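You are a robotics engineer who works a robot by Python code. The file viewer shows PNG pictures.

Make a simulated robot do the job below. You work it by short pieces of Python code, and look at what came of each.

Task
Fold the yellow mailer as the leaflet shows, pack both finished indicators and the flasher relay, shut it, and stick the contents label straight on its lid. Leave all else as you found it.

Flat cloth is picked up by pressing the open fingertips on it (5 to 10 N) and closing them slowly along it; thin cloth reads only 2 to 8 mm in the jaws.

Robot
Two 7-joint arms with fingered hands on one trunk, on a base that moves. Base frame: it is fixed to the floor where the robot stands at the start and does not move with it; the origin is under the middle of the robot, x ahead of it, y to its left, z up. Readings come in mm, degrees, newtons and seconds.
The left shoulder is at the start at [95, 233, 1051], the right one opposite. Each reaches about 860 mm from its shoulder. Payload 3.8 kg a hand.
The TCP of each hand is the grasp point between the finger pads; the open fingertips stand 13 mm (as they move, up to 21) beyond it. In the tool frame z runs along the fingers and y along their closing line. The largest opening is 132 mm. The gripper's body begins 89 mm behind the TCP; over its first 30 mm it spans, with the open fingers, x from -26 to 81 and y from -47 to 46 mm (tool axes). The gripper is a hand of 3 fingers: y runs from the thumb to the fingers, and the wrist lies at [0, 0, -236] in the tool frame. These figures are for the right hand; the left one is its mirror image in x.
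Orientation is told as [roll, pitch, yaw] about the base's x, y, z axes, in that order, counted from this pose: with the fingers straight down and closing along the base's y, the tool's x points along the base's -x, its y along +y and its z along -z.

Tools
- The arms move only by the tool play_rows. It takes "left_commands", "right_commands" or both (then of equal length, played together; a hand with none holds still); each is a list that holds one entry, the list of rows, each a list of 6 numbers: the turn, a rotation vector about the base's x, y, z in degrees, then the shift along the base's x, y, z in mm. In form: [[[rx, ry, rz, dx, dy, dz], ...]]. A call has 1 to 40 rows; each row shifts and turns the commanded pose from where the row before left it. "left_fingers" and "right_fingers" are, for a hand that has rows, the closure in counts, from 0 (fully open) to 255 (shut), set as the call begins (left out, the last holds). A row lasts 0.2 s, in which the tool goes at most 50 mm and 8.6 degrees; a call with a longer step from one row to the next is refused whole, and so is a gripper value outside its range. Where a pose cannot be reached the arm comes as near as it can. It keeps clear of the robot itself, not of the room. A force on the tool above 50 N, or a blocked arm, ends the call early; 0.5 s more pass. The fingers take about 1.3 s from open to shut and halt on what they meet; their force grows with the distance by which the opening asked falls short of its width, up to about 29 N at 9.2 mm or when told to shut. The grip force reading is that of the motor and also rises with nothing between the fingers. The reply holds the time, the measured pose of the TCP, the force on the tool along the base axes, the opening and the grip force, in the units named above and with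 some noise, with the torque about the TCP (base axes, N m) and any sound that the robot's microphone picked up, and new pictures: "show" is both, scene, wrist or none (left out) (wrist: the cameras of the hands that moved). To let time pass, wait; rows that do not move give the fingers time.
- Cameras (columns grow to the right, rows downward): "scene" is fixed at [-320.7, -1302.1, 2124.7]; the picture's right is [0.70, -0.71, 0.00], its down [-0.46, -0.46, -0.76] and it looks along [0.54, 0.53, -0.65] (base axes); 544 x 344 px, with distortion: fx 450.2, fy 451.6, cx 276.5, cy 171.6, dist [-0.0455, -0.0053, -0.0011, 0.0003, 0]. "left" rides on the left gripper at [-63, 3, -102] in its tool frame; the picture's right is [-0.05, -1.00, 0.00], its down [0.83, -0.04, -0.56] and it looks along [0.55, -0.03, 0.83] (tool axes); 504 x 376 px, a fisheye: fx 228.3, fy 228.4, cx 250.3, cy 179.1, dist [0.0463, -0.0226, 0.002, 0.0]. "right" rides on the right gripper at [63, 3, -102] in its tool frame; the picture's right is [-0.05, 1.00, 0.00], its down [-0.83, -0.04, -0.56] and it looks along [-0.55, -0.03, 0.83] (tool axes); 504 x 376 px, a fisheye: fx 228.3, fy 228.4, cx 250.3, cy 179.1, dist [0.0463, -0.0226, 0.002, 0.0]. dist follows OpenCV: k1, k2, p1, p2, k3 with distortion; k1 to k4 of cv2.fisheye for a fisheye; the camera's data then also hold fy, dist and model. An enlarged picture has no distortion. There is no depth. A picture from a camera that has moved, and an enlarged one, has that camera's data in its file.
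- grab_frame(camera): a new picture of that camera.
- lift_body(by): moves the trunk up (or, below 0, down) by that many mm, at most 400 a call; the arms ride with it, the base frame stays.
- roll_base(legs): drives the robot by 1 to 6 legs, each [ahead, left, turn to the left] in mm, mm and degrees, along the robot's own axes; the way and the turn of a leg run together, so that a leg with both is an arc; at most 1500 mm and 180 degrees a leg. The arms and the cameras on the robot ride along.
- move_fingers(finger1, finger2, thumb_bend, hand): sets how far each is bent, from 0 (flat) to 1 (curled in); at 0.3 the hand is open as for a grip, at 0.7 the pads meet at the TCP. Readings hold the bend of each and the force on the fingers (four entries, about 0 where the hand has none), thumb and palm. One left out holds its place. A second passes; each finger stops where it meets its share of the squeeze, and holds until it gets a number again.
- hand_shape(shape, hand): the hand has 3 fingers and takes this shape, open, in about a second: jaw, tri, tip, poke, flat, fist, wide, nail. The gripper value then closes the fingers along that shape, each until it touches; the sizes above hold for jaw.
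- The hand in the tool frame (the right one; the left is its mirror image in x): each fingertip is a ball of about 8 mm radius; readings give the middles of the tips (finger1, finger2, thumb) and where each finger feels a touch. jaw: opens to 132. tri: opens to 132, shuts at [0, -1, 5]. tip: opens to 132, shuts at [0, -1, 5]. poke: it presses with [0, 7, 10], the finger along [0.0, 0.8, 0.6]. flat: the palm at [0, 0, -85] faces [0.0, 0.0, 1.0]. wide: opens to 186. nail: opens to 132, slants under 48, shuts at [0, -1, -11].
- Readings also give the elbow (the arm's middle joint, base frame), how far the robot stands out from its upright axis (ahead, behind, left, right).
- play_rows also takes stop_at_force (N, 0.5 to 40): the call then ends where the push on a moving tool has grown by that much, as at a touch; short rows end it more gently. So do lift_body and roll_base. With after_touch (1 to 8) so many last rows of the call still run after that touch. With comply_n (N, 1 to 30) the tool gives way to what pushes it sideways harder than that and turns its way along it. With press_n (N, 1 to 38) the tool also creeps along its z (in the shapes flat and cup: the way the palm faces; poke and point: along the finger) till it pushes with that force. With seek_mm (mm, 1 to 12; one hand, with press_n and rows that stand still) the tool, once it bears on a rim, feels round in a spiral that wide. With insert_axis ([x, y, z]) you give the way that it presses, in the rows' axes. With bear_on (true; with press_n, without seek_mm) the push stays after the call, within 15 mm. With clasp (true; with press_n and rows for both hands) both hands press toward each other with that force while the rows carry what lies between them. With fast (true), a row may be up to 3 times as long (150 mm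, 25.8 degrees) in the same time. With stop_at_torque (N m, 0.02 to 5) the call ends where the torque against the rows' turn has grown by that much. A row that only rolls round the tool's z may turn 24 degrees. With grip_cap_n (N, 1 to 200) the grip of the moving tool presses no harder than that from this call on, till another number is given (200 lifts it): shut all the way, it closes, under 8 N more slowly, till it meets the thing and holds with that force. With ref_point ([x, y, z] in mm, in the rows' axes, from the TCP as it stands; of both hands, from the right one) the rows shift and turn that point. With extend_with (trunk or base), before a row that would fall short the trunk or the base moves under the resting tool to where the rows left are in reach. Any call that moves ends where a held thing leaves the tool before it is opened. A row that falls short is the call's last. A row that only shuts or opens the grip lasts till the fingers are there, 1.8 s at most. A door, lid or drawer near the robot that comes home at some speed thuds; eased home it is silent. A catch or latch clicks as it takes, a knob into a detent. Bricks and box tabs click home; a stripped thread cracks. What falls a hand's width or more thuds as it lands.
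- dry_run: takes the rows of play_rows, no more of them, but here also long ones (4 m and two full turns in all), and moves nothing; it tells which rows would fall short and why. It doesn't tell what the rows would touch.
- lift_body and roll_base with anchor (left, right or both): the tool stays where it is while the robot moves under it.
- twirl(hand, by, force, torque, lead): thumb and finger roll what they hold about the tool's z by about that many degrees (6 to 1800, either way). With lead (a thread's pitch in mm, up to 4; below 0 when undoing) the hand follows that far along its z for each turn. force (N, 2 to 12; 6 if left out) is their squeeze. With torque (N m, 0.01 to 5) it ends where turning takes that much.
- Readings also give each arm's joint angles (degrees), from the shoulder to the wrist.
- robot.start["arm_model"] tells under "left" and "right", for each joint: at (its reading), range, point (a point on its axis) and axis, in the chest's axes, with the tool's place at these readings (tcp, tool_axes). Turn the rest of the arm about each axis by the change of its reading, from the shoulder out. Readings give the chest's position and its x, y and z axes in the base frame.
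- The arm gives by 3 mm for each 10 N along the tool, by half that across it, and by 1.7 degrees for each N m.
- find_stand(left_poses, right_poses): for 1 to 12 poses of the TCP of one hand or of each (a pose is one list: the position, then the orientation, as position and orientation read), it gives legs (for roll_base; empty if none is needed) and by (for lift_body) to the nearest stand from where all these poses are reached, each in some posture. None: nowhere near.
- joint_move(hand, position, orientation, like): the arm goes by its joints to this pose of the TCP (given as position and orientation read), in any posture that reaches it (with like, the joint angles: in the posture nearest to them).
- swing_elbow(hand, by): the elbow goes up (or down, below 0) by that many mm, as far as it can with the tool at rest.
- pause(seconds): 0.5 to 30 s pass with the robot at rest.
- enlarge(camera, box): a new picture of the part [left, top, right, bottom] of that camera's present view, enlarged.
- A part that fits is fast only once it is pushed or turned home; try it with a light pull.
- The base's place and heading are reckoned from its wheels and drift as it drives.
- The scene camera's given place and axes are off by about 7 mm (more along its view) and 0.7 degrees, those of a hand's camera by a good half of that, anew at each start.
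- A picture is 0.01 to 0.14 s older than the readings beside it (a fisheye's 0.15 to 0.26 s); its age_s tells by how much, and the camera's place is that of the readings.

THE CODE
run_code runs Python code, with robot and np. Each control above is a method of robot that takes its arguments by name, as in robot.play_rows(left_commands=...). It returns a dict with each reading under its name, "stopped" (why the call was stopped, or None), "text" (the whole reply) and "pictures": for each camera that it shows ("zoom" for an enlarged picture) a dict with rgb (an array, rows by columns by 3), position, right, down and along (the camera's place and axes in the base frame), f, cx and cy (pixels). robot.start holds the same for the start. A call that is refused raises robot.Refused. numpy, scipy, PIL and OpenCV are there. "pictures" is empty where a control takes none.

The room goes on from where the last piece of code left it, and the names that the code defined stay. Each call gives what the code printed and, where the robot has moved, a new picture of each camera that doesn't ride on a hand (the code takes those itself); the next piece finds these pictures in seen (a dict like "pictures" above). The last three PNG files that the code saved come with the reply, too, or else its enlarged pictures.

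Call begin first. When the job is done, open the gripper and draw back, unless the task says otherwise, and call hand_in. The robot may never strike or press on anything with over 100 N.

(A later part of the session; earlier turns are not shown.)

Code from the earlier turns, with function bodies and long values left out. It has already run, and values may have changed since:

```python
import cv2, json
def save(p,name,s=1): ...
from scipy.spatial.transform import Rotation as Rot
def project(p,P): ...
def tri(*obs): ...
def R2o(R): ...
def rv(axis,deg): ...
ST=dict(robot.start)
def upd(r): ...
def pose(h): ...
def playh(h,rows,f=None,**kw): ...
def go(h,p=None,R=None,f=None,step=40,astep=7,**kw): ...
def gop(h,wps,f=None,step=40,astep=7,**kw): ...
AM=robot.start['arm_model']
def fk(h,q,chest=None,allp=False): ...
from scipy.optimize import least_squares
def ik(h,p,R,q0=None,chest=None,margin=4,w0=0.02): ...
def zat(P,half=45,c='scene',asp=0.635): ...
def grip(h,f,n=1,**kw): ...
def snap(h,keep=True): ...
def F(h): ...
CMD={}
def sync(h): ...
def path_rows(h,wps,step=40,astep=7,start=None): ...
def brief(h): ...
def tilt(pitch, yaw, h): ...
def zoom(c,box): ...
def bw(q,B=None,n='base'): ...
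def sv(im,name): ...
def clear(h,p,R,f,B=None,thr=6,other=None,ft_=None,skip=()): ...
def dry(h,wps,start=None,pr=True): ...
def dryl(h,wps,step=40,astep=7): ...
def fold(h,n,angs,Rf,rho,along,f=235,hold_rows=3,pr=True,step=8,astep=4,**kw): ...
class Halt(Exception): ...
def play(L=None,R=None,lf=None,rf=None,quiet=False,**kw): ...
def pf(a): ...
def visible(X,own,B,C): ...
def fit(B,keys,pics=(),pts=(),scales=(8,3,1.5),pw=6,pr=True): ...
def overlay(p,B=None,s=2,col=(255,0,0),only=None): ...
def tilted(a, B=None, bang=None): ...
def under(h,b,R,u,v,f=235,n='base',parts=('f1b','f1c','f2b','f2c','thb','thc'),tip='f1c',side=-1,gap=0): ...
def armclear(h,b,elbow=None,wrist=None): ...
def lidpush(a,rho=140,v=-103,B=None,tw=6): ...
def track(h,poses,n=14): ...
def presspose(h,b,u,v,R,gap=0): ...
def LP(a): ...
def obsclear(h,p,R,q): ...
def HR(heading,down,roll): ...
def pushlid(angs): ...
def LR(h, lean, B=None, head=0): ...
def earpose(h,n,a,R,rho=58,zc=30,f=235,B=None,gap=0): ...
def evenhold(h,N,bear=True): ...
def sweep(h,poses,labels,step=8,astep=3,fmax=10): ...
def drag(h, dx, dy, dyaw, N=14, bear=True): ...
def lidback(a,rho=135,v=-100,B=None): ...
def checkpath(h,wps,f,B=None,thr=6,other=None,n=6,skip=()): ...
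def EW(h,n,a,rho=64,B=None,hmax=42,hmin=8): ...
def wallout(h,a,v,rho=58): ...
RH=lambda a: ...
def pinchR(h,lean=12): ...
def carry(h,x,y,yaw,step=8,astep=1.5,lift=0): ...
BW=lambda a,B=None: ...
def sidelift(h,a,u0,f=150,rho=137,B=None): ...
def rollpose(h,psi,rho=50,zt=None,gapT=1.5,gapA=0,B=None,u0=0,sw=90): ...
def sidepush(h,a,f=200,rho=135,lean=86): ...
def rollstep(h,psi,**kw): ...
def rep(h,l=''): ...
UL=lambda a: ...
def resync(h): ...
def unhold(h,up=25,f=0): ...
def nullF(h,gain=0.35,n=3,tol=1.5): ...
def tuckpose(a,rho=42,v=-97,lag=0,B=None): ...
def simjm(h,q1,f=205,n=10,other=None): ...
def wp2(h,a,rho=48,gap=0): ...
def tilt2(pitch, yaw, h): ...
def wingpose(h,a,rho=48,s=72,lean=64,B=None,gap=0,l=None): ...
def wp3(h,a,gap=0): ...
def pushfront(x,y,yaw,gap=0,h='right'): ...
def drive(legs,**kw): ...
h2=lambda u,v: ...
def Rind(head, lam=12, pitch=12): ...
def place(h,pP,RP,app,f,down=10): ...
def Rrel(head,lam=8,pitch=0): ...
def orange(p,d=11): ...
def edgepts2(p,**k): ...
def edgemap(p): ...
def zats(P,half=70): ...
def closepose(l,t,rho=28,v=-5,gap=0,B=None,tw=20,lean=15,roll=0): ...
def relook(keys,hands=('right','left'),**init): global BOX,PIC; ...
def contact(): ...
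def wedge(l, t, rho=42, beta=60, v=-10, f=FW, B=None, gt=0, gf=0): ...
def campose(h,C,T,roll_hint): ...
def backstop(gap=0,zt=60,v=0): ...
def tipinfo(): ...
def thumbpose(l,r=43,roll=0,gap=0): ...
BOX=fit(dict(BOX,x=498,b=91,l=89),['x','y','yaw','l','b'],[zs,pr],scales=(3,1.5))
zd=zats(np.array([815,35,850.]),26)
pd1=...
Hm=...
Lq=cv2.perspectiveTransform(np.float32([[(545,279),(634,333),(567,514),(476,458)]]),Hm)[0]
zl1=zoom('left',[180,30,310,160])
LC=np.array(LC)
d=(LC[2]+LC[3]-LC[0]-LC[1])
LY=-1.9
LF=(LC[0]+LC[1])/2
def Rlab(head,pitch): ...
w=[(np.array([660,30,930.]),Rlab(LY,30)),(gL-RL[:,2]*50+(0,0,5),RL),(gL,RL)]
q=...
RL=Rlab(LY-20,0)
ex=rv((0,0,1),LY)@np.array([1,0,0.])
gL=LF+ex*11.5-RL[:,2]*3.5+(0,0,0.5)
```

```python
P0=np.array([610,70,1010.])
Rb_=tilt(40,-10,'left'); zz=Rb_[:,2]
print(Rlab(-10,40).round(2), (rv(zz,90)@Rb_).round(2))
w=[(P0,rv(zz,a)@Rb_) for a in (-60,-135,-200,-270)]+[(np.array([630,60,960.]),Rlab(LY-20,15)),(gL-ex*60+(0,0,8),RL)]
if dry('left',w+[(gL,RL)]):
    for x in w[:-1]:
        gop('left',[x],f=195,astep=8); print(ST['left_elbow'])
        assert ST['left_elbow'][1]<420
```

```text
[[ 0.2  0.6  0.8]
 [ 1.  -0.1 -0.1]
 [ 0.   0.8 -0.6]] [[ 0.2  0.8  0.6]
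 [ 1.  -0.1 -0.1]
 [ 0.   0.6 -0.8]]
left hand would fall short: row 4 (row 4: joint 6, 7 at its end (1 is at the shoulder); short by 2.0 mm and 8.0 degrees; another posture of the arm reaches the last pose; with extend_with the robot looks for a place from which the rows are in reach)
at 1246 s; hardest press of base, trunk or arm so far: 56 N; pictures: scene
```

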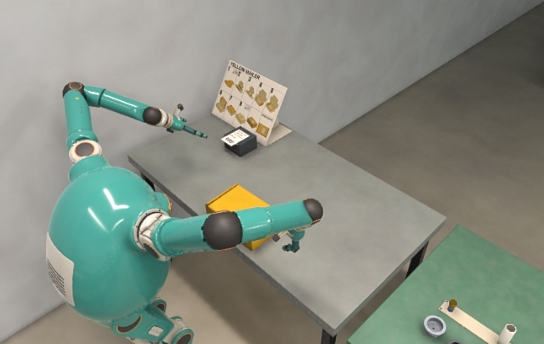

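```python
w=[(np.array([540,20,1010.]),tilt(5,0,'left')),(np.array([530,0,1000.]),rv((0,0,1),90)@tilt(0,0,'left')),(np.array([540,-20,1000.]),LR('left',40)),(np.array([590,-20,980.]),Rlab(-55,28)),(np.array([640,30,950.]),Rlab(LY-22,15)),(gL-ex*60+(0,0,8),RL)]
checkpath('left',w,195,thr=25)
if dry('left',w+[(gL,RL)]):
    for x in w[:-1]:
        gop('left',[x],f=195,astep=8); print(ST['left_elbow'])
        assert ST['left_elbow'][1]<420
```

```text
near 5 1.0 table/tha:22.6 table/thb:23.6
every row is in reach
L p [ 541.2   21.4 1010. ] err [1.2 1.4 0. ] o [ 0.1 -5.  -0.3] F [0.2 0.4 0.4] w 46.6 ff [0.0, 0.0, 0.0, 0.0, 0.0, 0.1] q [123, 78, -100, 105, -74, 77, -40]
[307.8, 225.4, 1286.6]
L p [ 530.2   -0.  1000.9] err [0.2 0.  0.9] o [ 0.   0.  89.9] F [0. 0. 0.] w 30.8 ff [0.1, 0.0, 0.0, 0.0, 0.0, 0.0] q [125, 72, -105, 102, -68, 76, 49]
[321.5, 203.3, 1300.2]
L p [540.9 -18.4 998.8] err [ 0.9  1.6 -1.2] o [  40.     0.2 -178.9] F [-0.1  0.8 -0.1] w 30.8 ff [0.0, 0.1, 0.0, 0.1, 0.0, 0.0] q [117, 85, -110, 98, -31, 55, 103]
[279.6, 257.5, 1267.1]
L p [590.7 -19.5 979.5] err [ 0.7  0.5 -0.5] o [  62.     0.4 -145.1] F [0.1 0.  0.4] w 30.8 ff [0.0, 0.0, 0.0, 0.0, 0.0, 0.0] q [95, 92, -97, 111, -7, 15, 93]
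[239.4, 292.0, 1219.5]
L p [642.   31.3 949.6] err [ 2.   1.3 -0.4] o [  75.1    0.2 -113.9] F [-0.3  0.3  0.5] w 30.8 ff [0.0, 0.0, 0.0, 0.0, 0.0, 0.0] q [38, 78, -39, 115, -5, -20, 82]
[207.5, 307.8, 1076.7]
at 1258 s; hardest press of base, trunk or arm so far: 56 N; pictures: scene
```

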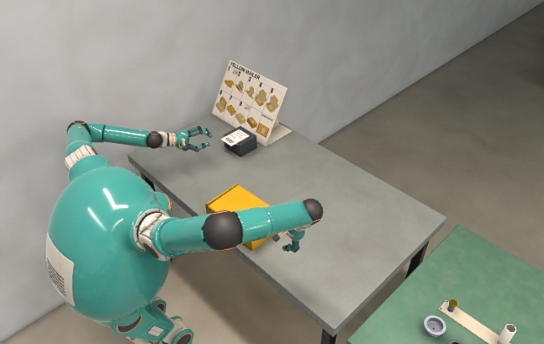

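```python
for p,R in [(gL-ex*80+(0,0,40),Rlab(LY-20,6)),(gL-ex*60+(0,0,15),RL)]:
    go('left',p,R,step=12,astep=3); print(ST['left_elbow'])
upd(robot.pause(seconds=0.6))
pd2=snap('left',False); im=cv2.resize(pd2['rgb'],None,fx=2,fy=2,interpolation=cv2.INTER_CUBIC)
for u in (project(pd2,LC)+0.5)*2-0.5: cv2.circle(im,(int(u[0]),int(u[1])),3,(255,0,0),-1)
sv(im,'a.png'); print(project(pd2,LC))
u=project(pd2,LC).mean(0); zl2=zoom('left',[u[0]-60,u[1]-60,u[0]+60,u[1]+60]); save(zl2,'b.png',2)
zd2=zats(np.array([760,35,870.]),26); save(zd2,'c.png',2)
```

```text
L p [671.4  36.9 917.4] err [0.7 0.2 0.2] o [  83.9    0.2 -111.7] F [-0.3 -0.2 -0.5] w 30.8 ff [0.0, 0.0, 0.1, 0.0, 0.0, 0.0] q [30, 60, -26, 103, -22, -13, 81]
[192.4, 267.1, 976.4]
L p [691.5  34.8 892.8] err [ 0.8 -1.3  0.6] o [  90.1    0.1 -111.9] F [-0.1  0.4  0.2] w 30.8 ff [0.1, 0.1, 0.0, 0.1, 0.0, 0.0] q [27, 44, -16, 92, -32, 0, 76]
[188.3, 215.6, 915.5]
[[261.4 202. ]
 [269.3 100.5]
 [258.7 109.4]
 [254.3 170.9]]
at 1262 s; hardest press of base, trunk or arm so far: 56 N; pictures: scene, a.png, b.png, c.png
```

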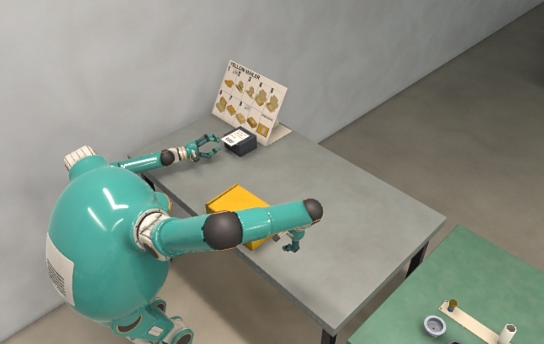

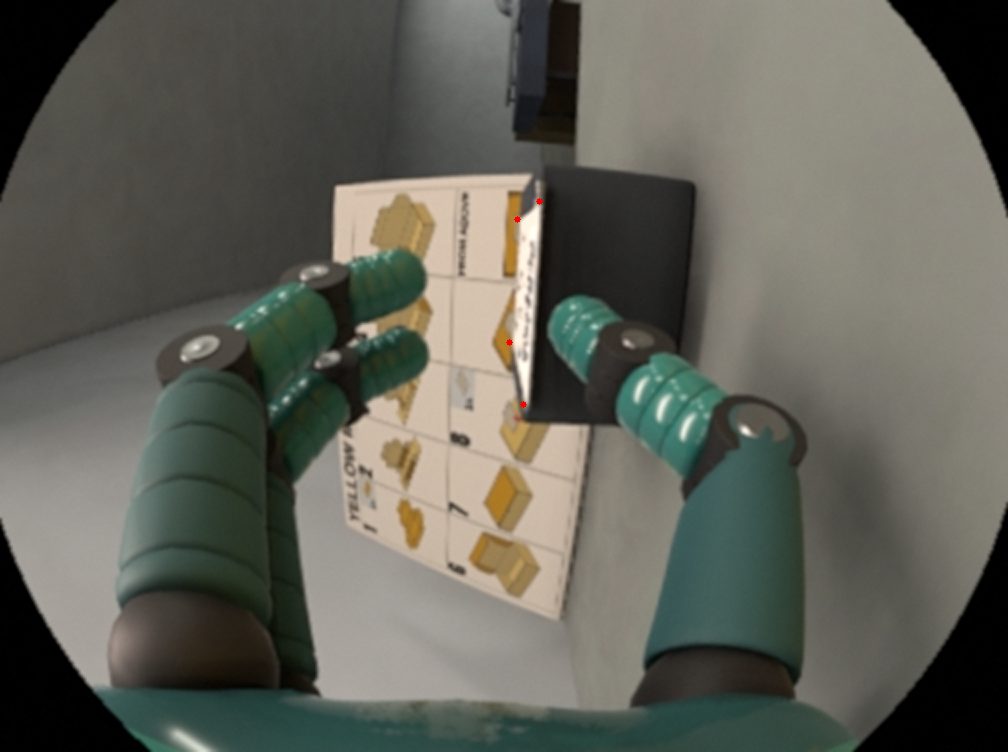

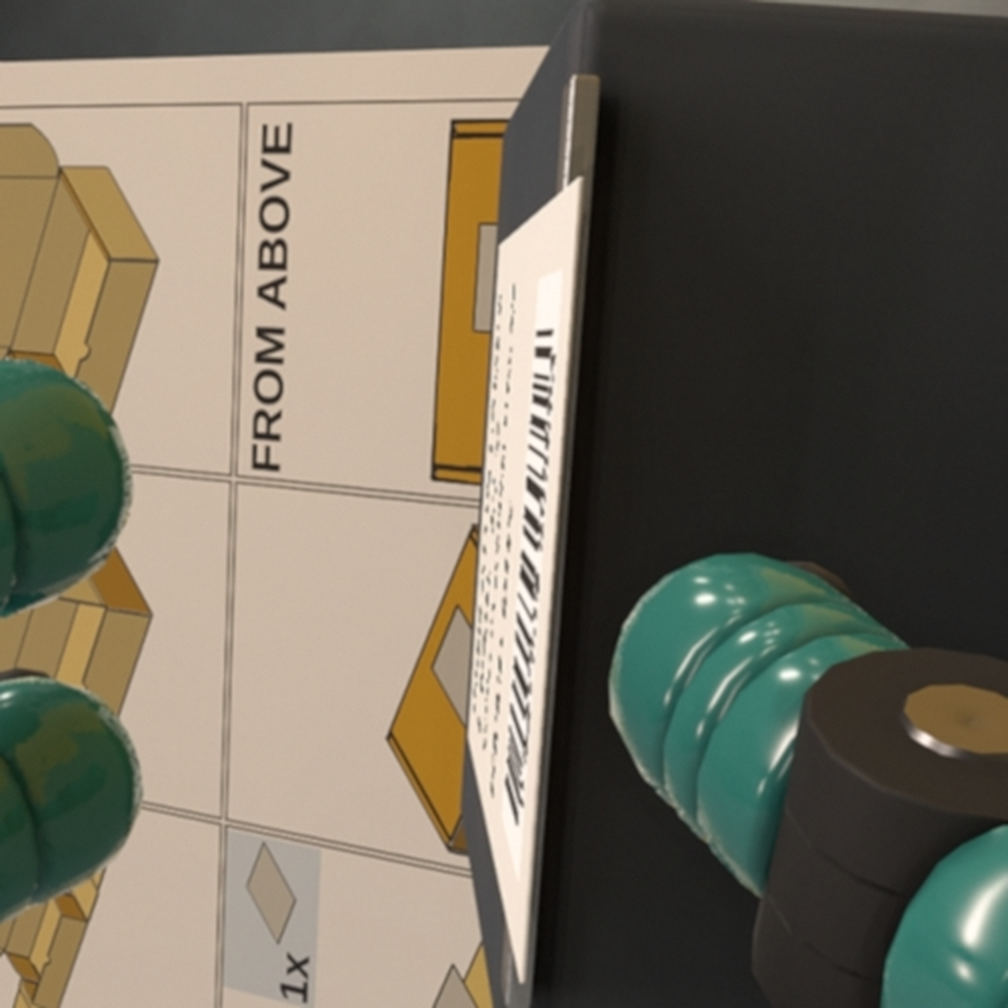

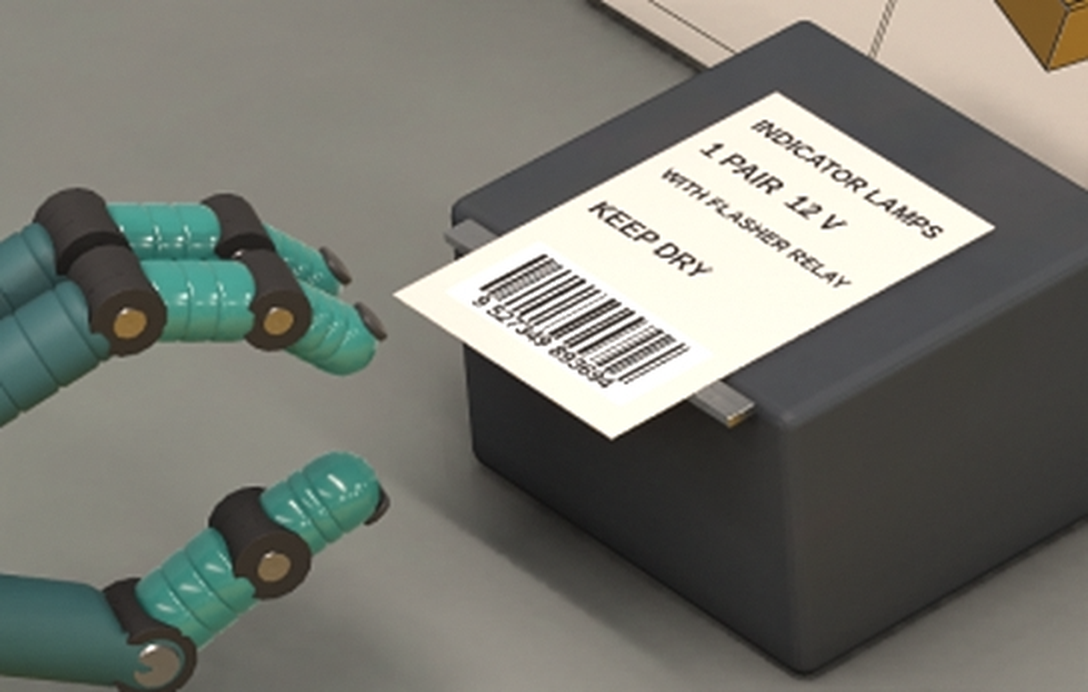

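```python
LW,LL=75.6,113.0
def labcorners(c,yaw,pitch=0,roll=0):
    R=Rot.from_euler('xyz',[roll,pitch,yaw],degrees=True).as_matrix()
    return np.array([(0,LW/2,0),(0,-LW/2,0),(LL,-LW/2,0),(LL,LW/2,0)])@R.T+c
uv=np.array([h2(521,982),h2(580,178),h2(500,246),h2(468,740)])
s=least_squares(lambda x:(project(zl2,labcorners(x[:3],x[3]))-uv).ravel(),np.r_[LF,LY]); print(s.x,np.abs(s.fun).max())
s2=least_squares(lambda x:(project(zl2,labcorners(x[:3],LY-0.3))-uv).ravel(),LF); print(s2.x,np.abs(s2.fun).max())
LF2=s2.x
gL=LF2+ex*11.5-RL[:,2]*3.5; print(gL)
resync('left')
go('left',gL-ex*28,RL,step=8); print(ST['left_elbow'])
upd(robot.pause(seconds=0.5))
zl3=zoom('left',[185,95,305,215]); save(zl3,'a.png',2); print(project(zl3,labcorners(LF2,LY-0.3))*2)
```

```text
[743.7  34.3 875.   -1.9] 1.004983012284157
[743.6  34.5 875. ] 1.8352293672211886
[751.9  35.4 875. ]
L p [725.3  38.  874.7] err [ 1.4  1.6 -0.3] o [  90.     0.2 -111.9] F [-0.3  0.  -0.1] w 30.8 ff [0.1, 0.0, 0.1, 0.0, 0.0, 0.0] q [32, 40, -15, 82, -32, 6, 74]
[211.2, 192.4, 902.3]
[[ 471.2 1008.9]
 [ 519.5   -9.9]
 [ 519.1  110.8]
 [ 491.8  678.3]]
at 1264 s; hardest press of base, trunk or arm so far: 56 N; pictures: scene, a.png
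```

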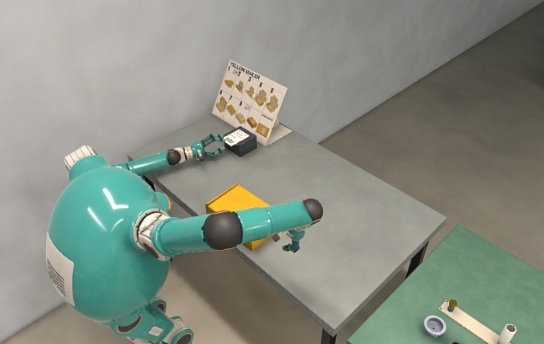

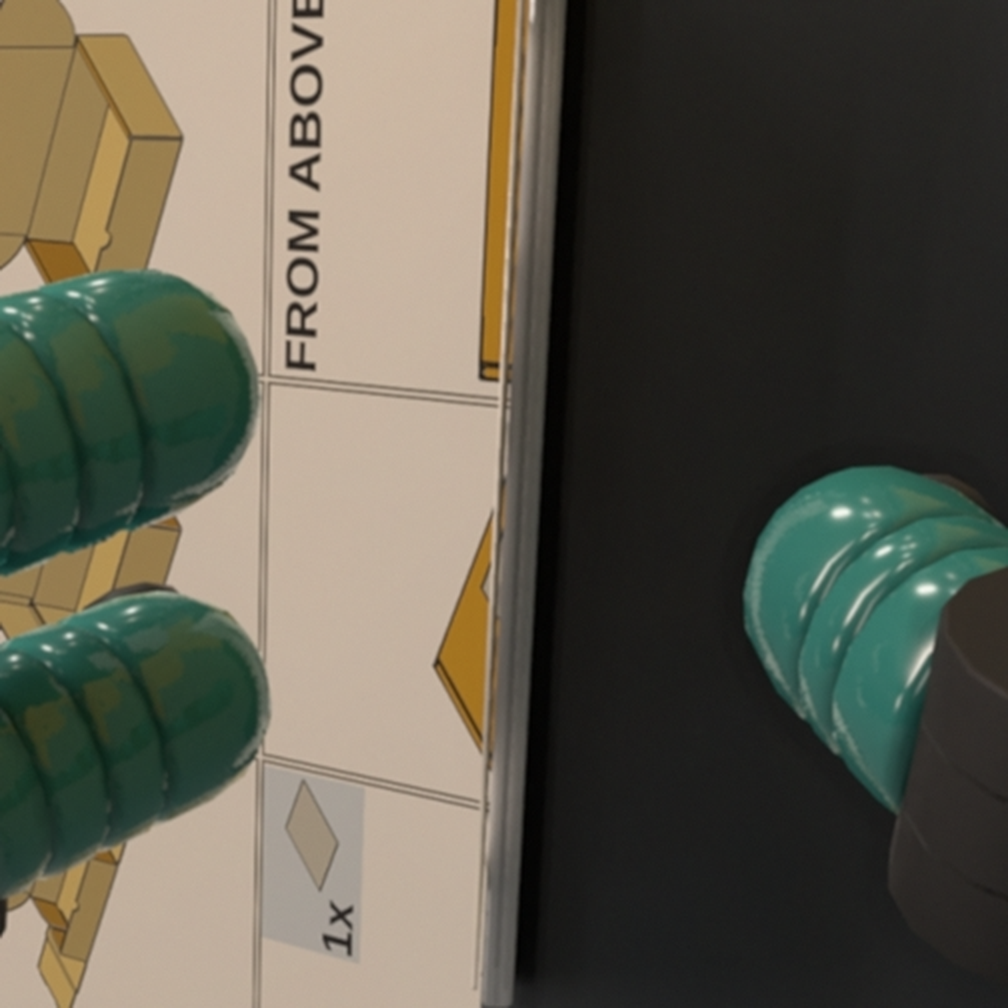

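```python
playh('left',path_rows('left',[(gL-ex*1.0,RL)],4,2)+[[0]*6]*2,stop_at_force=3)
print(pose('left')[0]-gL)
grip('left',235,n=2,grip_cap_n=10)
grip('left',255,n=3,grip_cap_n=10)
upd(robot.pause(seconds=0.6)); brief('left'); print(ST['left_fingertips'])
GP=pose('left')
zd2=zats(np.array([790,35,870.]),26); save(zd2,'a.png',2)
pd3=snap('left',False); save(pd3,'b.png',2)
```

```text
L p [751.8  36.4 873.4] err [ 0.9  0.9 -1.6] o [  90.     0.1 -111.9] F [-0.3  0.1  0.2] w 30.8 ff [0.1, 0.0, 0.0, 0.0, 0.0, 0.0] q [37, 38, -15, 74, -32, 8, 73]
[-0.1  1.  -1.6]
L p [751.7  36.4 873.6] err [ 0.8  0.9 -1.4] o [  90.     0.1 -111.9] F [ 0.  -0.1  0.1] w 11.0 ff [0.0, 0.1, 0.0, 0.0, 0.0, 0.0] q [37, 38, -16, 74, -32, 8, 73]
L p [752.6  35.5 875.3] err [1.7 0.  0.3] o [  90.1    0.1 -111.9] F [-0.   0.2  0.6] w 0.4 ff [4.8, 3.7, 0.0, 0.0, 6.7, 0.0] q [37, 38, -15, 74, -32, 8, 73]
L p [752.5  35.5 875.2] err [1.6 0.  0.2] o [  90.1    0.1 -111.9] F [ 0.9 -0.2  1.9] w 0.4 ff [4.9, 4.3, 0.0, 0.1, 7.0, 0.1] q [37, 38, -15, 74, -32, 8, 73]
[[-12.0, 6.9, 6.0], [11.7, 6.4, 4.7], [-0.1, -6.4, 2.5]]
at 1270 s; hardest press of base, trunk or arm so far: 56 N; pictures: scene, a.png, b.png
```

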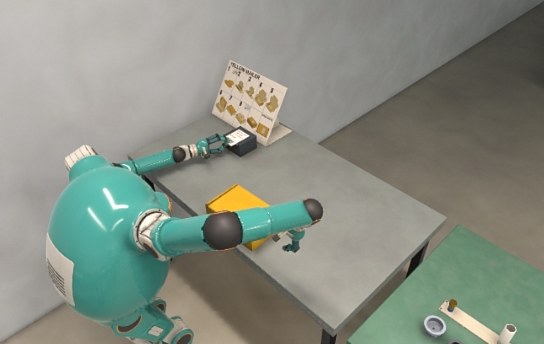

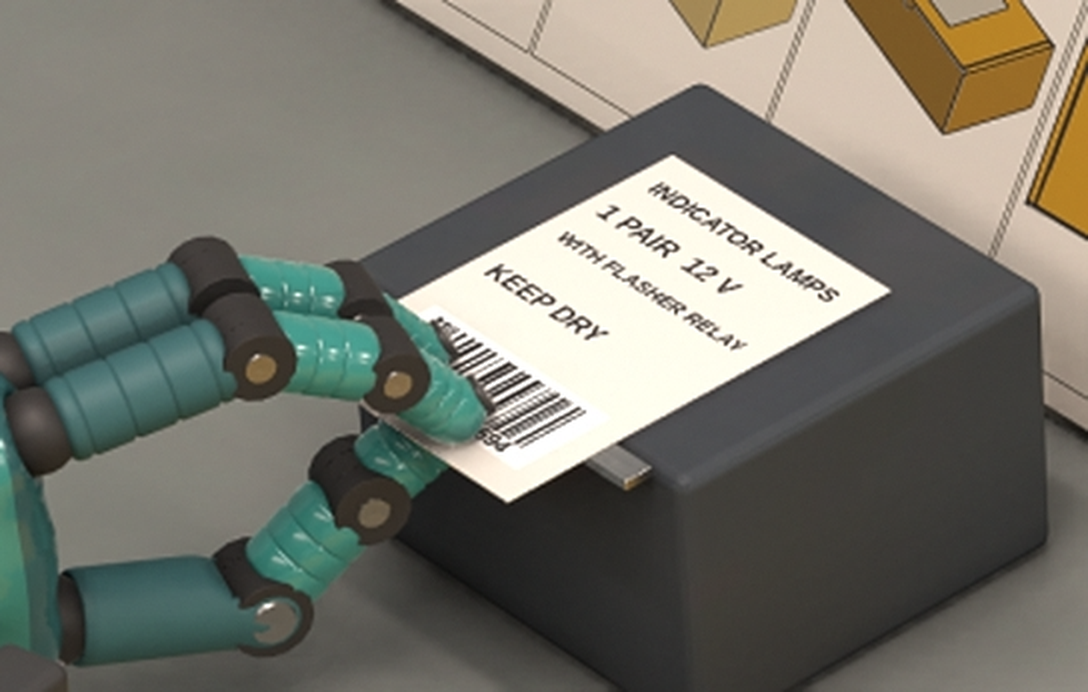

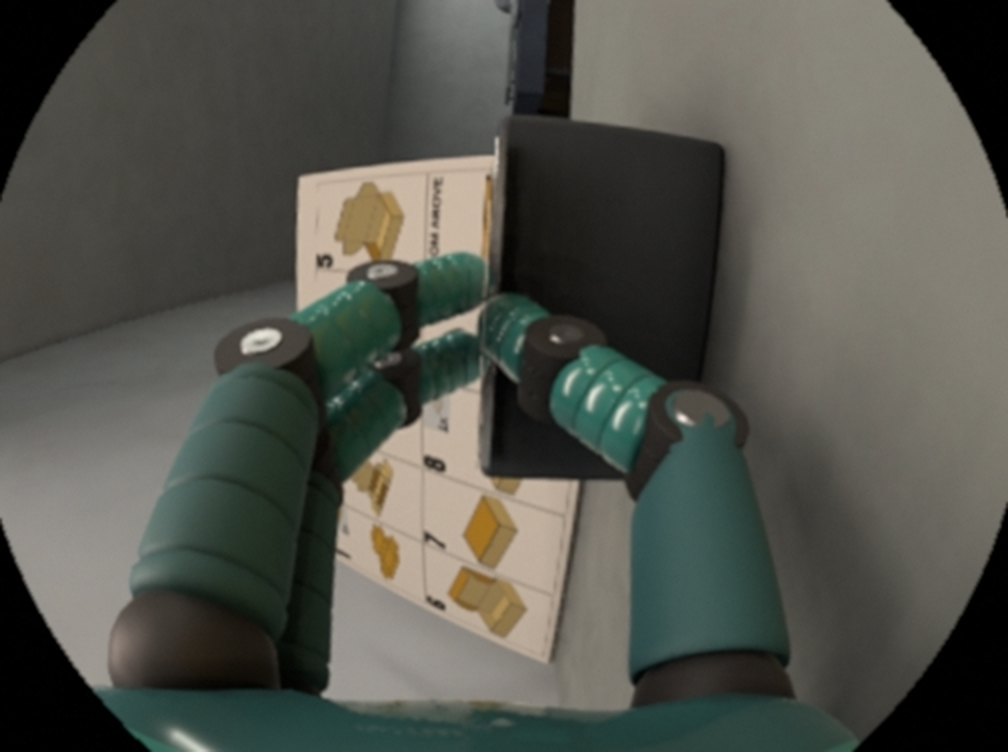

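```python
sync('left'); p0_,R0_=CMD['left']; ey=np.cross([0,0,1],ex); piv=LF2+ex*LL
def peel(a,up=0):
    Q=rv(ey,a); return piv+Q@(p0_-piv)+(0,0,up),Q@R0_
for a in (1.5,3,5,8):
    playh('left',path_rows('left',[peel(a)],2,1)+[[0]*6]*3,quiet=True)
    print(a,pose('left')[0],F('left'),ST['left_finger forces'],ST['left_grip_width'])
    if np.linalg.norm(F('left'))>7: break
zd2=zats(np.array([790,35,870.]),26); save(zd2,'a.png',2)
pd3=snap('left',False); save(pd3,'b.png',2)
```

```text
1.5 [751.2  37.  877. ] [-0.1 -0.2  0. ] [4.6, 4.1, 0.0, 0.0, 8.6, 0.0] 0.4
3 [752.2  35.7 879.6] [0.  0.2 0. ] [4.6, 4.0, 0.0, 0.0, 8.4, 0.0] 0.4
5 [751.5  35.2 882.7] [ 0.  -0.1 -0.4] [4.4, 4.5, 0.0, 0.0, 8.9, 0.0] 0.4
8 [753.5  37.1 888.9] [-0.  -0.1  0.3] [4.5, 4.6, 0.0, 0.1, 9.0, 0.0] 0.4
at 1275 s; hardest press of base, trunk or arm so far: 56 N; pictures: scene, a.png, b.png
```

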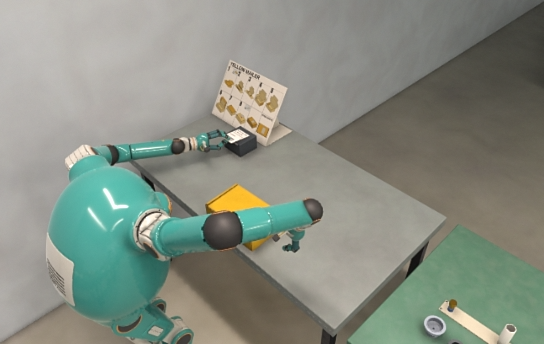

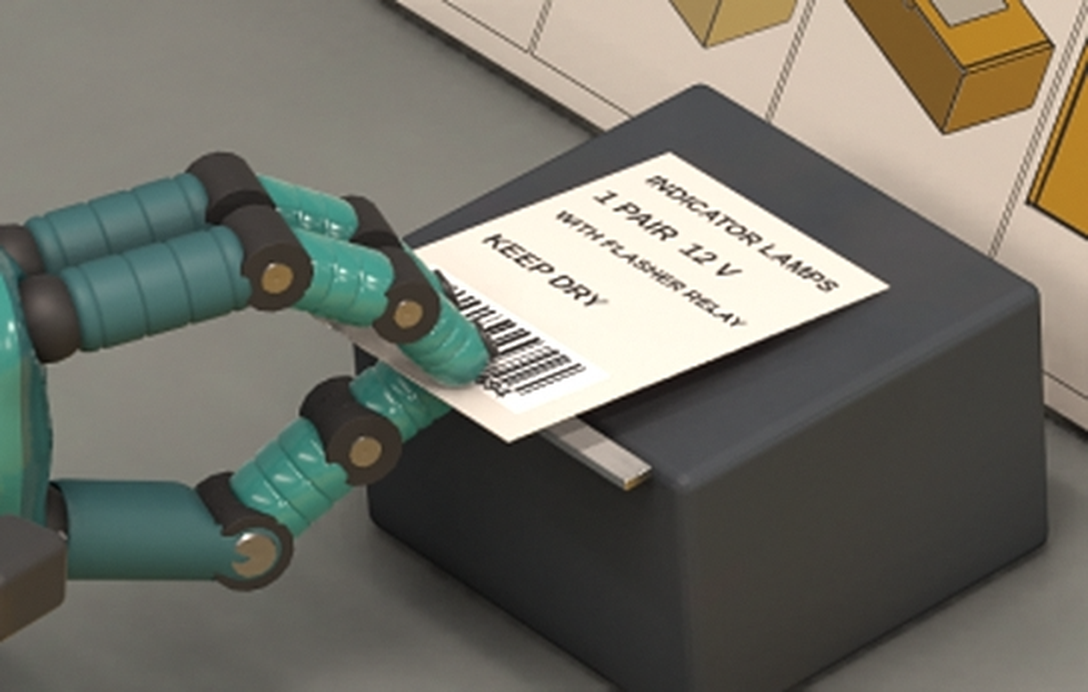

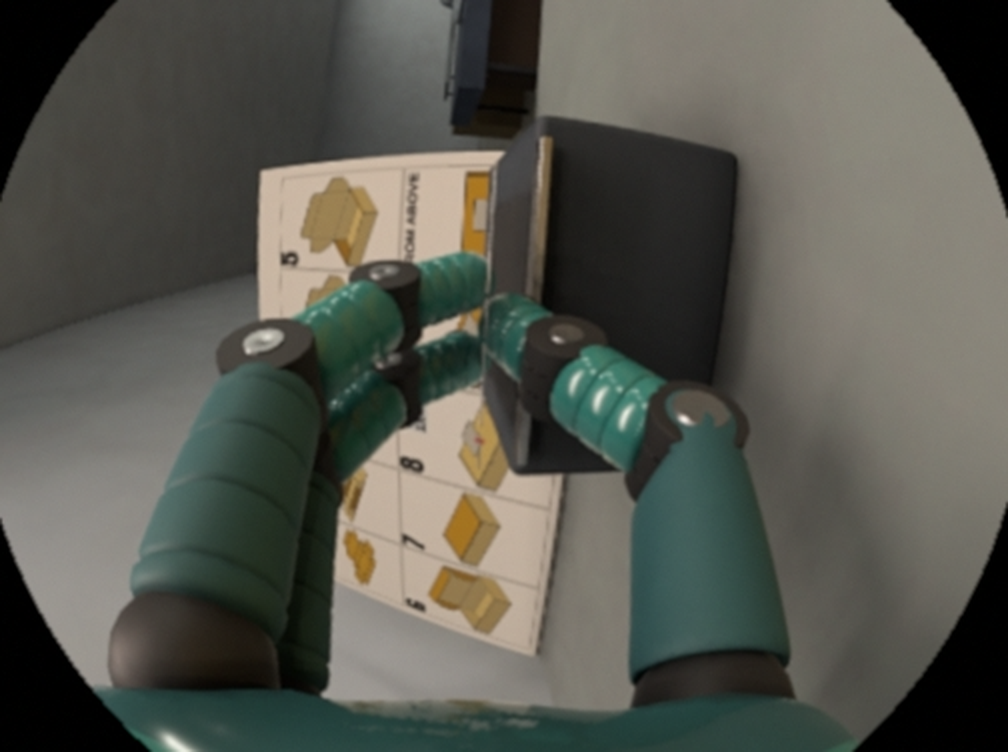

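```python
p,R=CMD['left']
gop('left',[(p+(0,0,20),R),(p+(-8,0,55),R)],step=4)
upd(robot.pause(seconds=0.8)); brief('left')
zd2=zats(np.array([790,35,920.]),26); save(zd2,'a.png',2)
pd3=snap('left',False); save(pd3,'b.png',2)
```

```text
L p [745.2  37.2 944.3] err [-0.2  1.7 -0.4] o [  82.6   -3.  -111.5] F [-0.2  0.4 -0.4] w 0.4 ff [4.4, 4.5, 0.0, 0.1, 9.0, 0.0] q [49, 63, -41, 90, -21, -10, 94]
L p [745.1  37.1 944.3] err [-0.3  1.6 -0.4] o [  82.6   -3.  -111.5] F [ 0.2  0.2 -0.2] w 0.4 ff [4.4, 4.5, 0.1, 0.1, 8.8, 0.0] q [49, 63, -41, 90, -21, -10, 94]
at 1280 s; hardest press of base, trunk or arm so far: 56 N; pictures: scene, a.png, b.png
```

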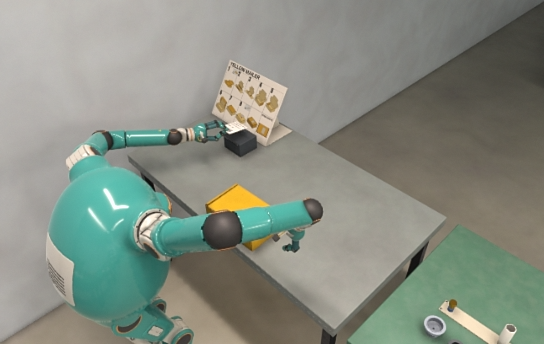

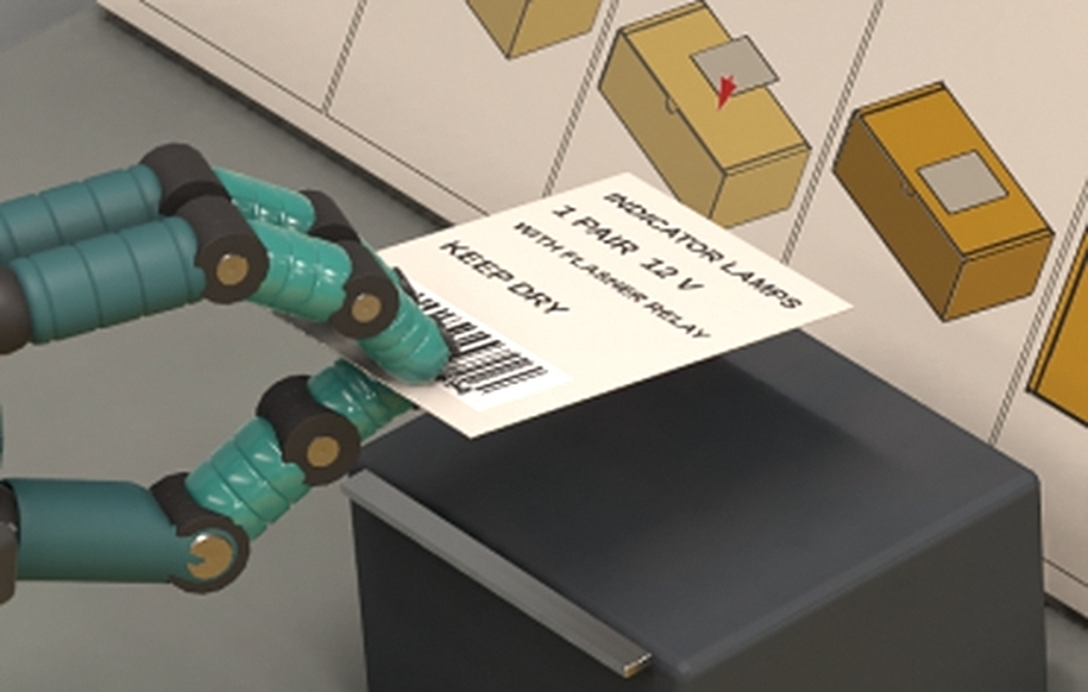

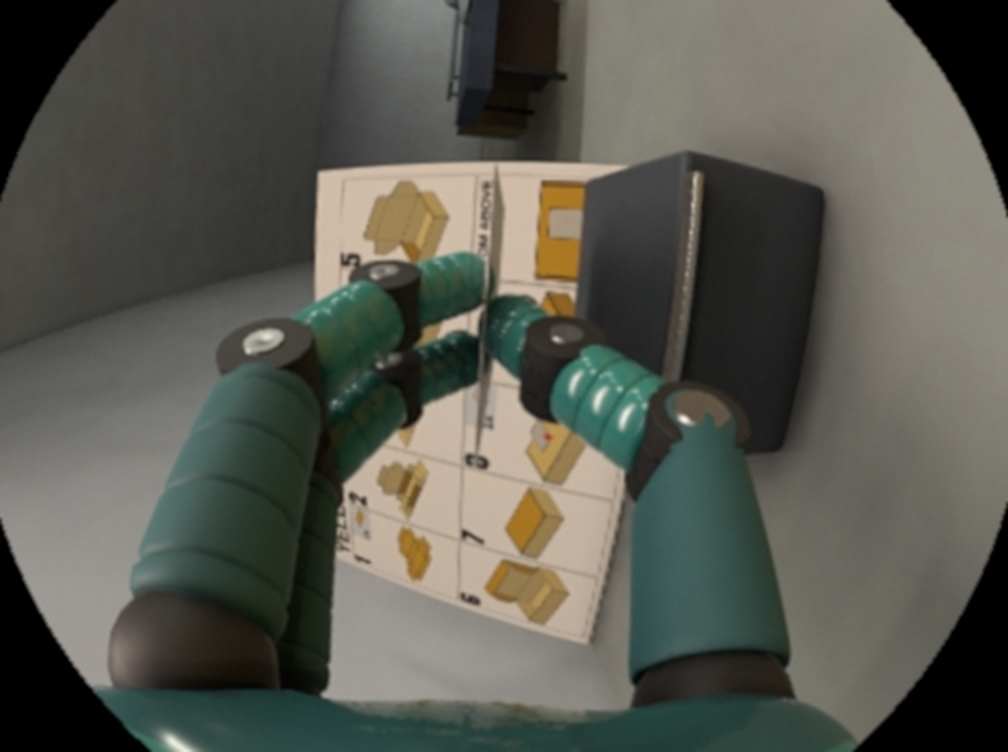

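```python
p,R=CMD['left']
w=[(np.array([640,30,990.]),rv(ey,4)@R),(np.array([590,10,1000.]),rv(ey,8)@R)]
if dry('left',w):
    gop('left',w,step=15,astep=2)
    drive([[-112,0,0],[0,-172,0]]); upd(robot.pause(seconds=1.5)); sync('left'); sync('right')
    p=pose('left')[0]
    zd2=zats(p+(45,0,-15),30); save(zd2,'a.png',2)
    pd3=snap('left',False); save(pd3,'b.png',2)
```

```text
every row is in reach
L p [589.4  10.6 999. ] err [-0.6  0.6 -1. ] o [  75.3   -5.5 -111.3] F [-0.8 -0.3 -1.2] w 0.4 ff [4.3, 4.4, 0.0, 0.0, 8.8, 0.0] q [38, 89, -38, 131, -5, -32, 96]
base [-71.6, -405.6, -0.8] None
L p [ 473.3 -166.   999. ] err [0. 0. 0.] o [  75.2   -5.5 -111.4] F [ 0.3  0.  -0.2] w 0.4 ff [4.3, 4.3, 0.0, 0.0, 8.7, 0.0] q [38, 89, -38, 131, -5, -32, 96]
R p [ 263.9 -821.6 1029.7] err [0. 0. 0.] o [30.4  0.4  0.4] F [ 0.4  0.2 -0.5] w 54.4 ff [0.0, 0.0, 0.0, 0.0, 0.0, 0.0] q [26, 132, -32, 104, -19, 70, 74]
elbows [77.5, 143.3, 1129.0] [-9.3, -900.9, 1343.8]
at 1287 s; hardest press of base, trunk or arm so far: 56 N; pictures: scene, a.png, b.png
```

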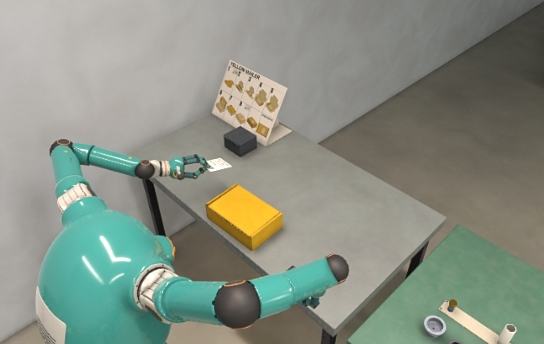

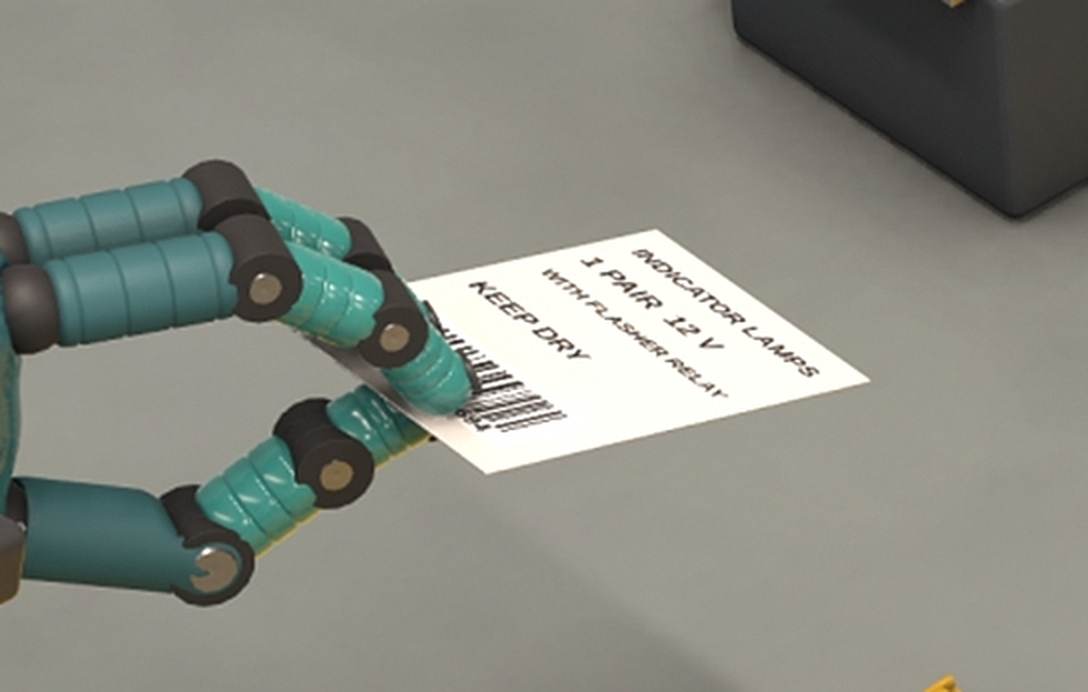

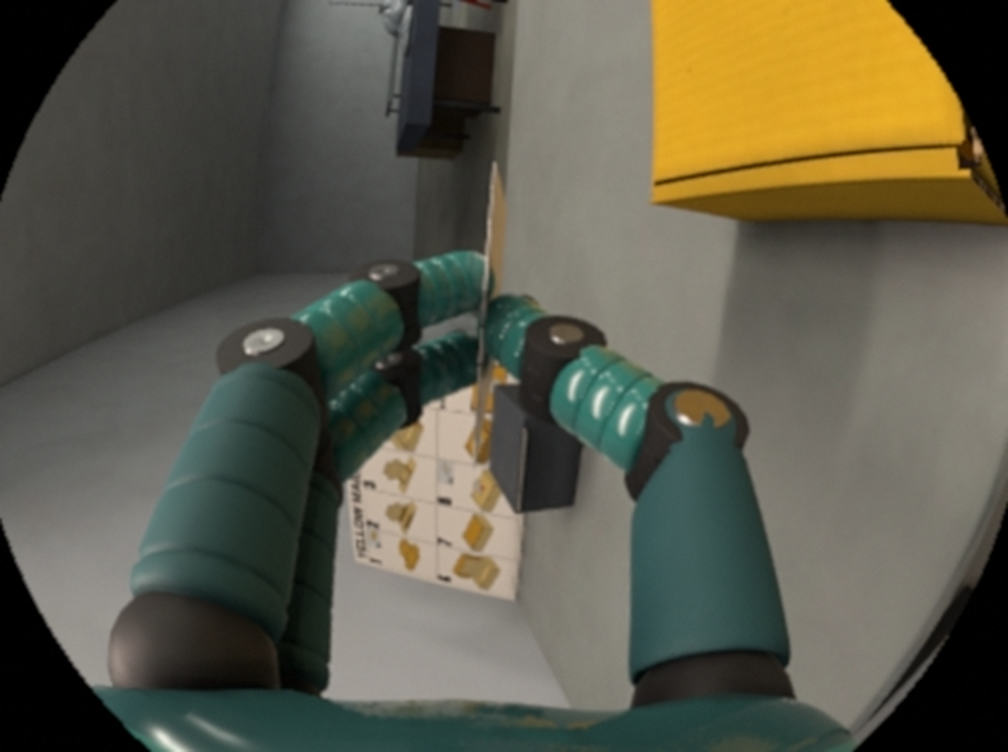

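```python
# label pose in the left tool frame (first guess from the grasp, plus droop)
Rl0=rv((0,0,1),LY-0.3); TLR=GP[1].T@Rl0; TLp=GP[1].T@(LF2-GP[0])
Q=rv((1,0,0),4.5); cpt=np.array([0,0,4.]); TLR=Q@TLR; TLp=cpt+Q@(TLp-cpt)
def label_now():
    p,R=pose('left'); return p+R@TLp,R@TLR
def lcorn(c,R): return np.array([(0,LW/2,0),(0,-LW/2,0),(LL,-LW/2,0),(LL,LW/2,0)])@R.T+c
print(Rot.from_matrix(label_now()[1]).as_euler('xyz',degrees=True))
LZ=881.0
def labpose(th,up=0,du=0,dv=0,dyaw=0):
    Rl=rv((0,0,1),BOX['yaw']+dyaw)@rv((0,1,0),th)
    far=bw((LL/2+du,-20+dv,0)); far[2]=LZ+0.5+up
    c=far-Rl[:,0]*LL; R=Rl@TLR.T
    return c-R@TLp,R
for th in (24,27,30):
    p,R=labpose(th); print(th,p,clear('left',p,R,250,thr=20))
RV=Rrel(BOX['yaw']-90,15)
wr=[(np.array([400,-680,1040.]),LR('right',15,head=-45)),(bw((10,-110,215)),RV)]
pl_t=labpose(27,35)
wl=[(pl_t[0]+(0,60,30),pl_t[1]),pl_t]
print(clear('right',*wr[-1],240,thr=20,other=('left',*pl_t,250)))
if dry('right',wr) and dry('left',wl+[labpose(27)]):
    gop('right',wr,f=120)
    upd(robot.pause(seconds=0.6)); prb=snap('right',False); zsb=zat(bw((0,0,60)),50)
    gop('left',wl,step=15,astep=2)
    upd(robot.pause(seconds=0.8)); prl=snap('right',False)
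    BOX=fit(BOX,['x','y','yaw'],[prb]); sv(overlay(prb,BOX,2),'a.png')
    BOXS=fit(dict(BOX,x=497.6,y=-344,yaw=1.3),['x','y','yaw'],[zsb])
    im=overlay(prl,BOX,2)
    for u in (project(prl,lcorn(*label_now()))+0.5)*2-0.5: cv2.circle(im,(int(u[0]),int(u[1])),3,(0,0,255),-1)
    sv(im,'b.png')
```

```text
[ 1.2 20.1 -2.4]
24 [ 459.  -368.6  923.8] f/tha:6.8 f/thb:7.8 l/tha:9.2 l/thb:10.2 t/tha:9.2 t/thb:10.2
27 [ 461.4 -368.6  928.7] f/tha:14.3 f/thb:15.3 l/tha:16.3 l/thb:17.3 t/tha:16.3 t/thb:17.3
30 [ 464.  -368.5  933.5] 

every row is in reach
every row is in reach
R p [ 509.8 -460.1 1018.2] err [ 0.4 -1.1  1.2] o [-14.9   0.   91.2] F [-0.6 -0.7 -0.4] w 68.6 ff [0.1, 0.0, 0.0, 0.0, 0.1, 0.0] q [130, 42, -104, 81, -72, 67, 60]
L p [ 461.8 -368.3  963.3] err [ 0.4  0.3 -0.4] o [  69.1   -8.5 -106.6] F [0.6 0.1 0.3] w 0.4 ff [4.2, 3.8, 0.1, 0.0, 8.1, 0.0] q [62, 48, -57, 130, 0, -74, 81]
{'x': 493.0, 'y': -354.2, 'yaw': 0.6} median res 0.69, inliers 0.85
{'x': 497.7, 'y': -344.7, 'yaw': 1.2} median res 0.65, inliers 0.92
at 1302 s; hardest press of base, trunk or arm so far: 56 N; pictures: scene, a.png, b.png
```

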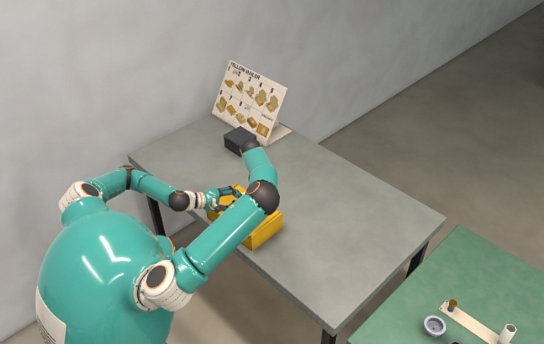

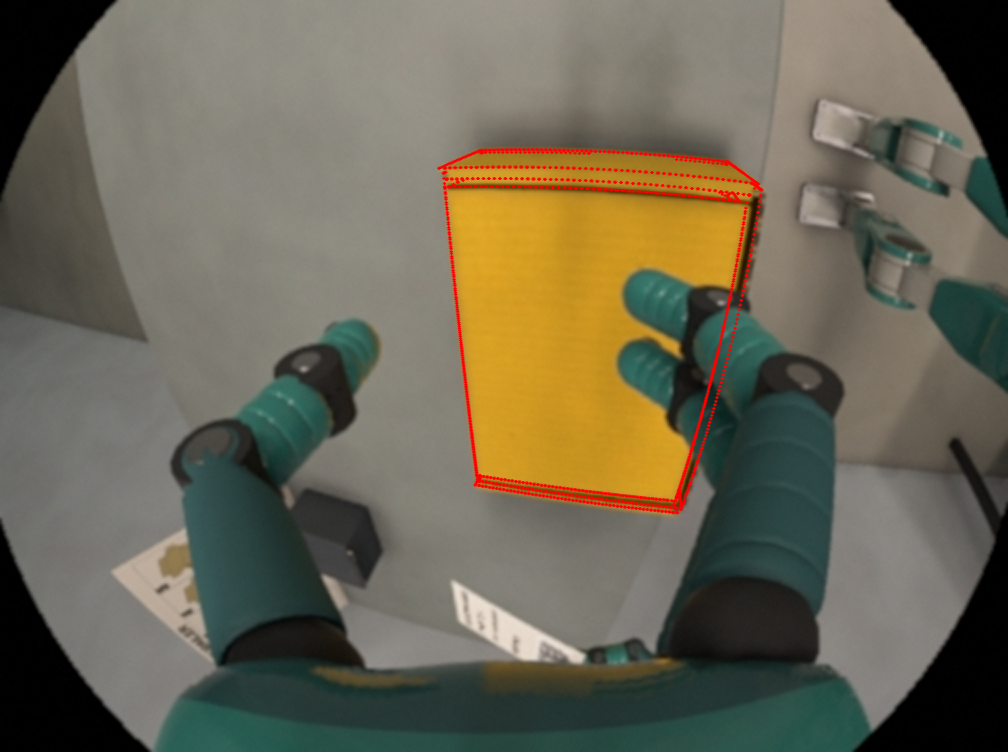

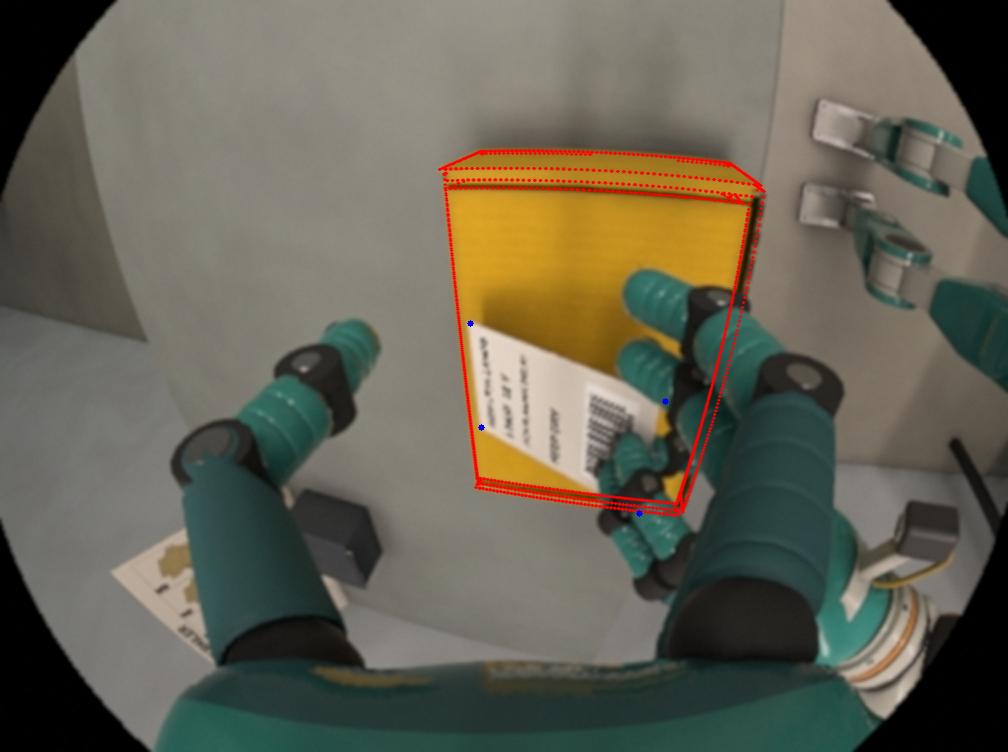

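```python
DS=np.array([BOX['x']-BOXS['x'],BOX['y']-BOXS['y'],0])
resync('left'); resync('right')
TH=26
go('left',*labpose(TH,9),step=6,astep=2)
pv=bw((58,-40,165))
print(clear('right',pv,RV,100,thr=20,other=('left',*pose('left'),250)))
if dry('right',[(pv,RV)]):
    go('right',pv,RV,f=60,step=15)
    upd(robot.pause(seconds=0.8)); prl=snap('right',False)
    im=overlay(prl,BOX,2)
    for u in (project(prl,lcorn(*label_now()))+0.5)*2-0.5: cv2.circle(im,(int(u[0]),int(u[1])),3,(0,0,255),-1)
    sv(im,'b.png')
    zr=zoom('right',[170,20,400,250]); im=overlay(zr,BOX,2); save(zr,'a.png',2); print(project(zr,lcorn(*label_now()))*2)
```

```text
L p [ 454.2 -372.5  935.3] err [-1.8  0.8 -0.7] o [  70.    -8.3 -107.2] F [-0.1  0.2 -0.5] w 0.4 ff [4.4, 4.5, 0.1, 0.1, 8.9, 0.1] q [60, 46, -60, 129, -6, -72, 82]
hand/f2b-f1b:26.5
every row is in reach
R p [ 551.3 -395.8  968.7] err [-0.1 -2.2  1.7] o [-14.7  -0.1  91.2] F [ 0.  -0.9 -0.4] w 99.0 ff [0.0, 0.0, 0.1, 0.0, 0.0, 0.0] q [124, 26, -103, 60, -72, 68, 55]
[[830.7 917.5]
 [989.2 587.2]
 [402.4 485.6]
 [399.2 741.2]]
at 1308 s; hardest press of base, trunk or arm so far: 56 N; pictures: scene, b.png, a.png
```

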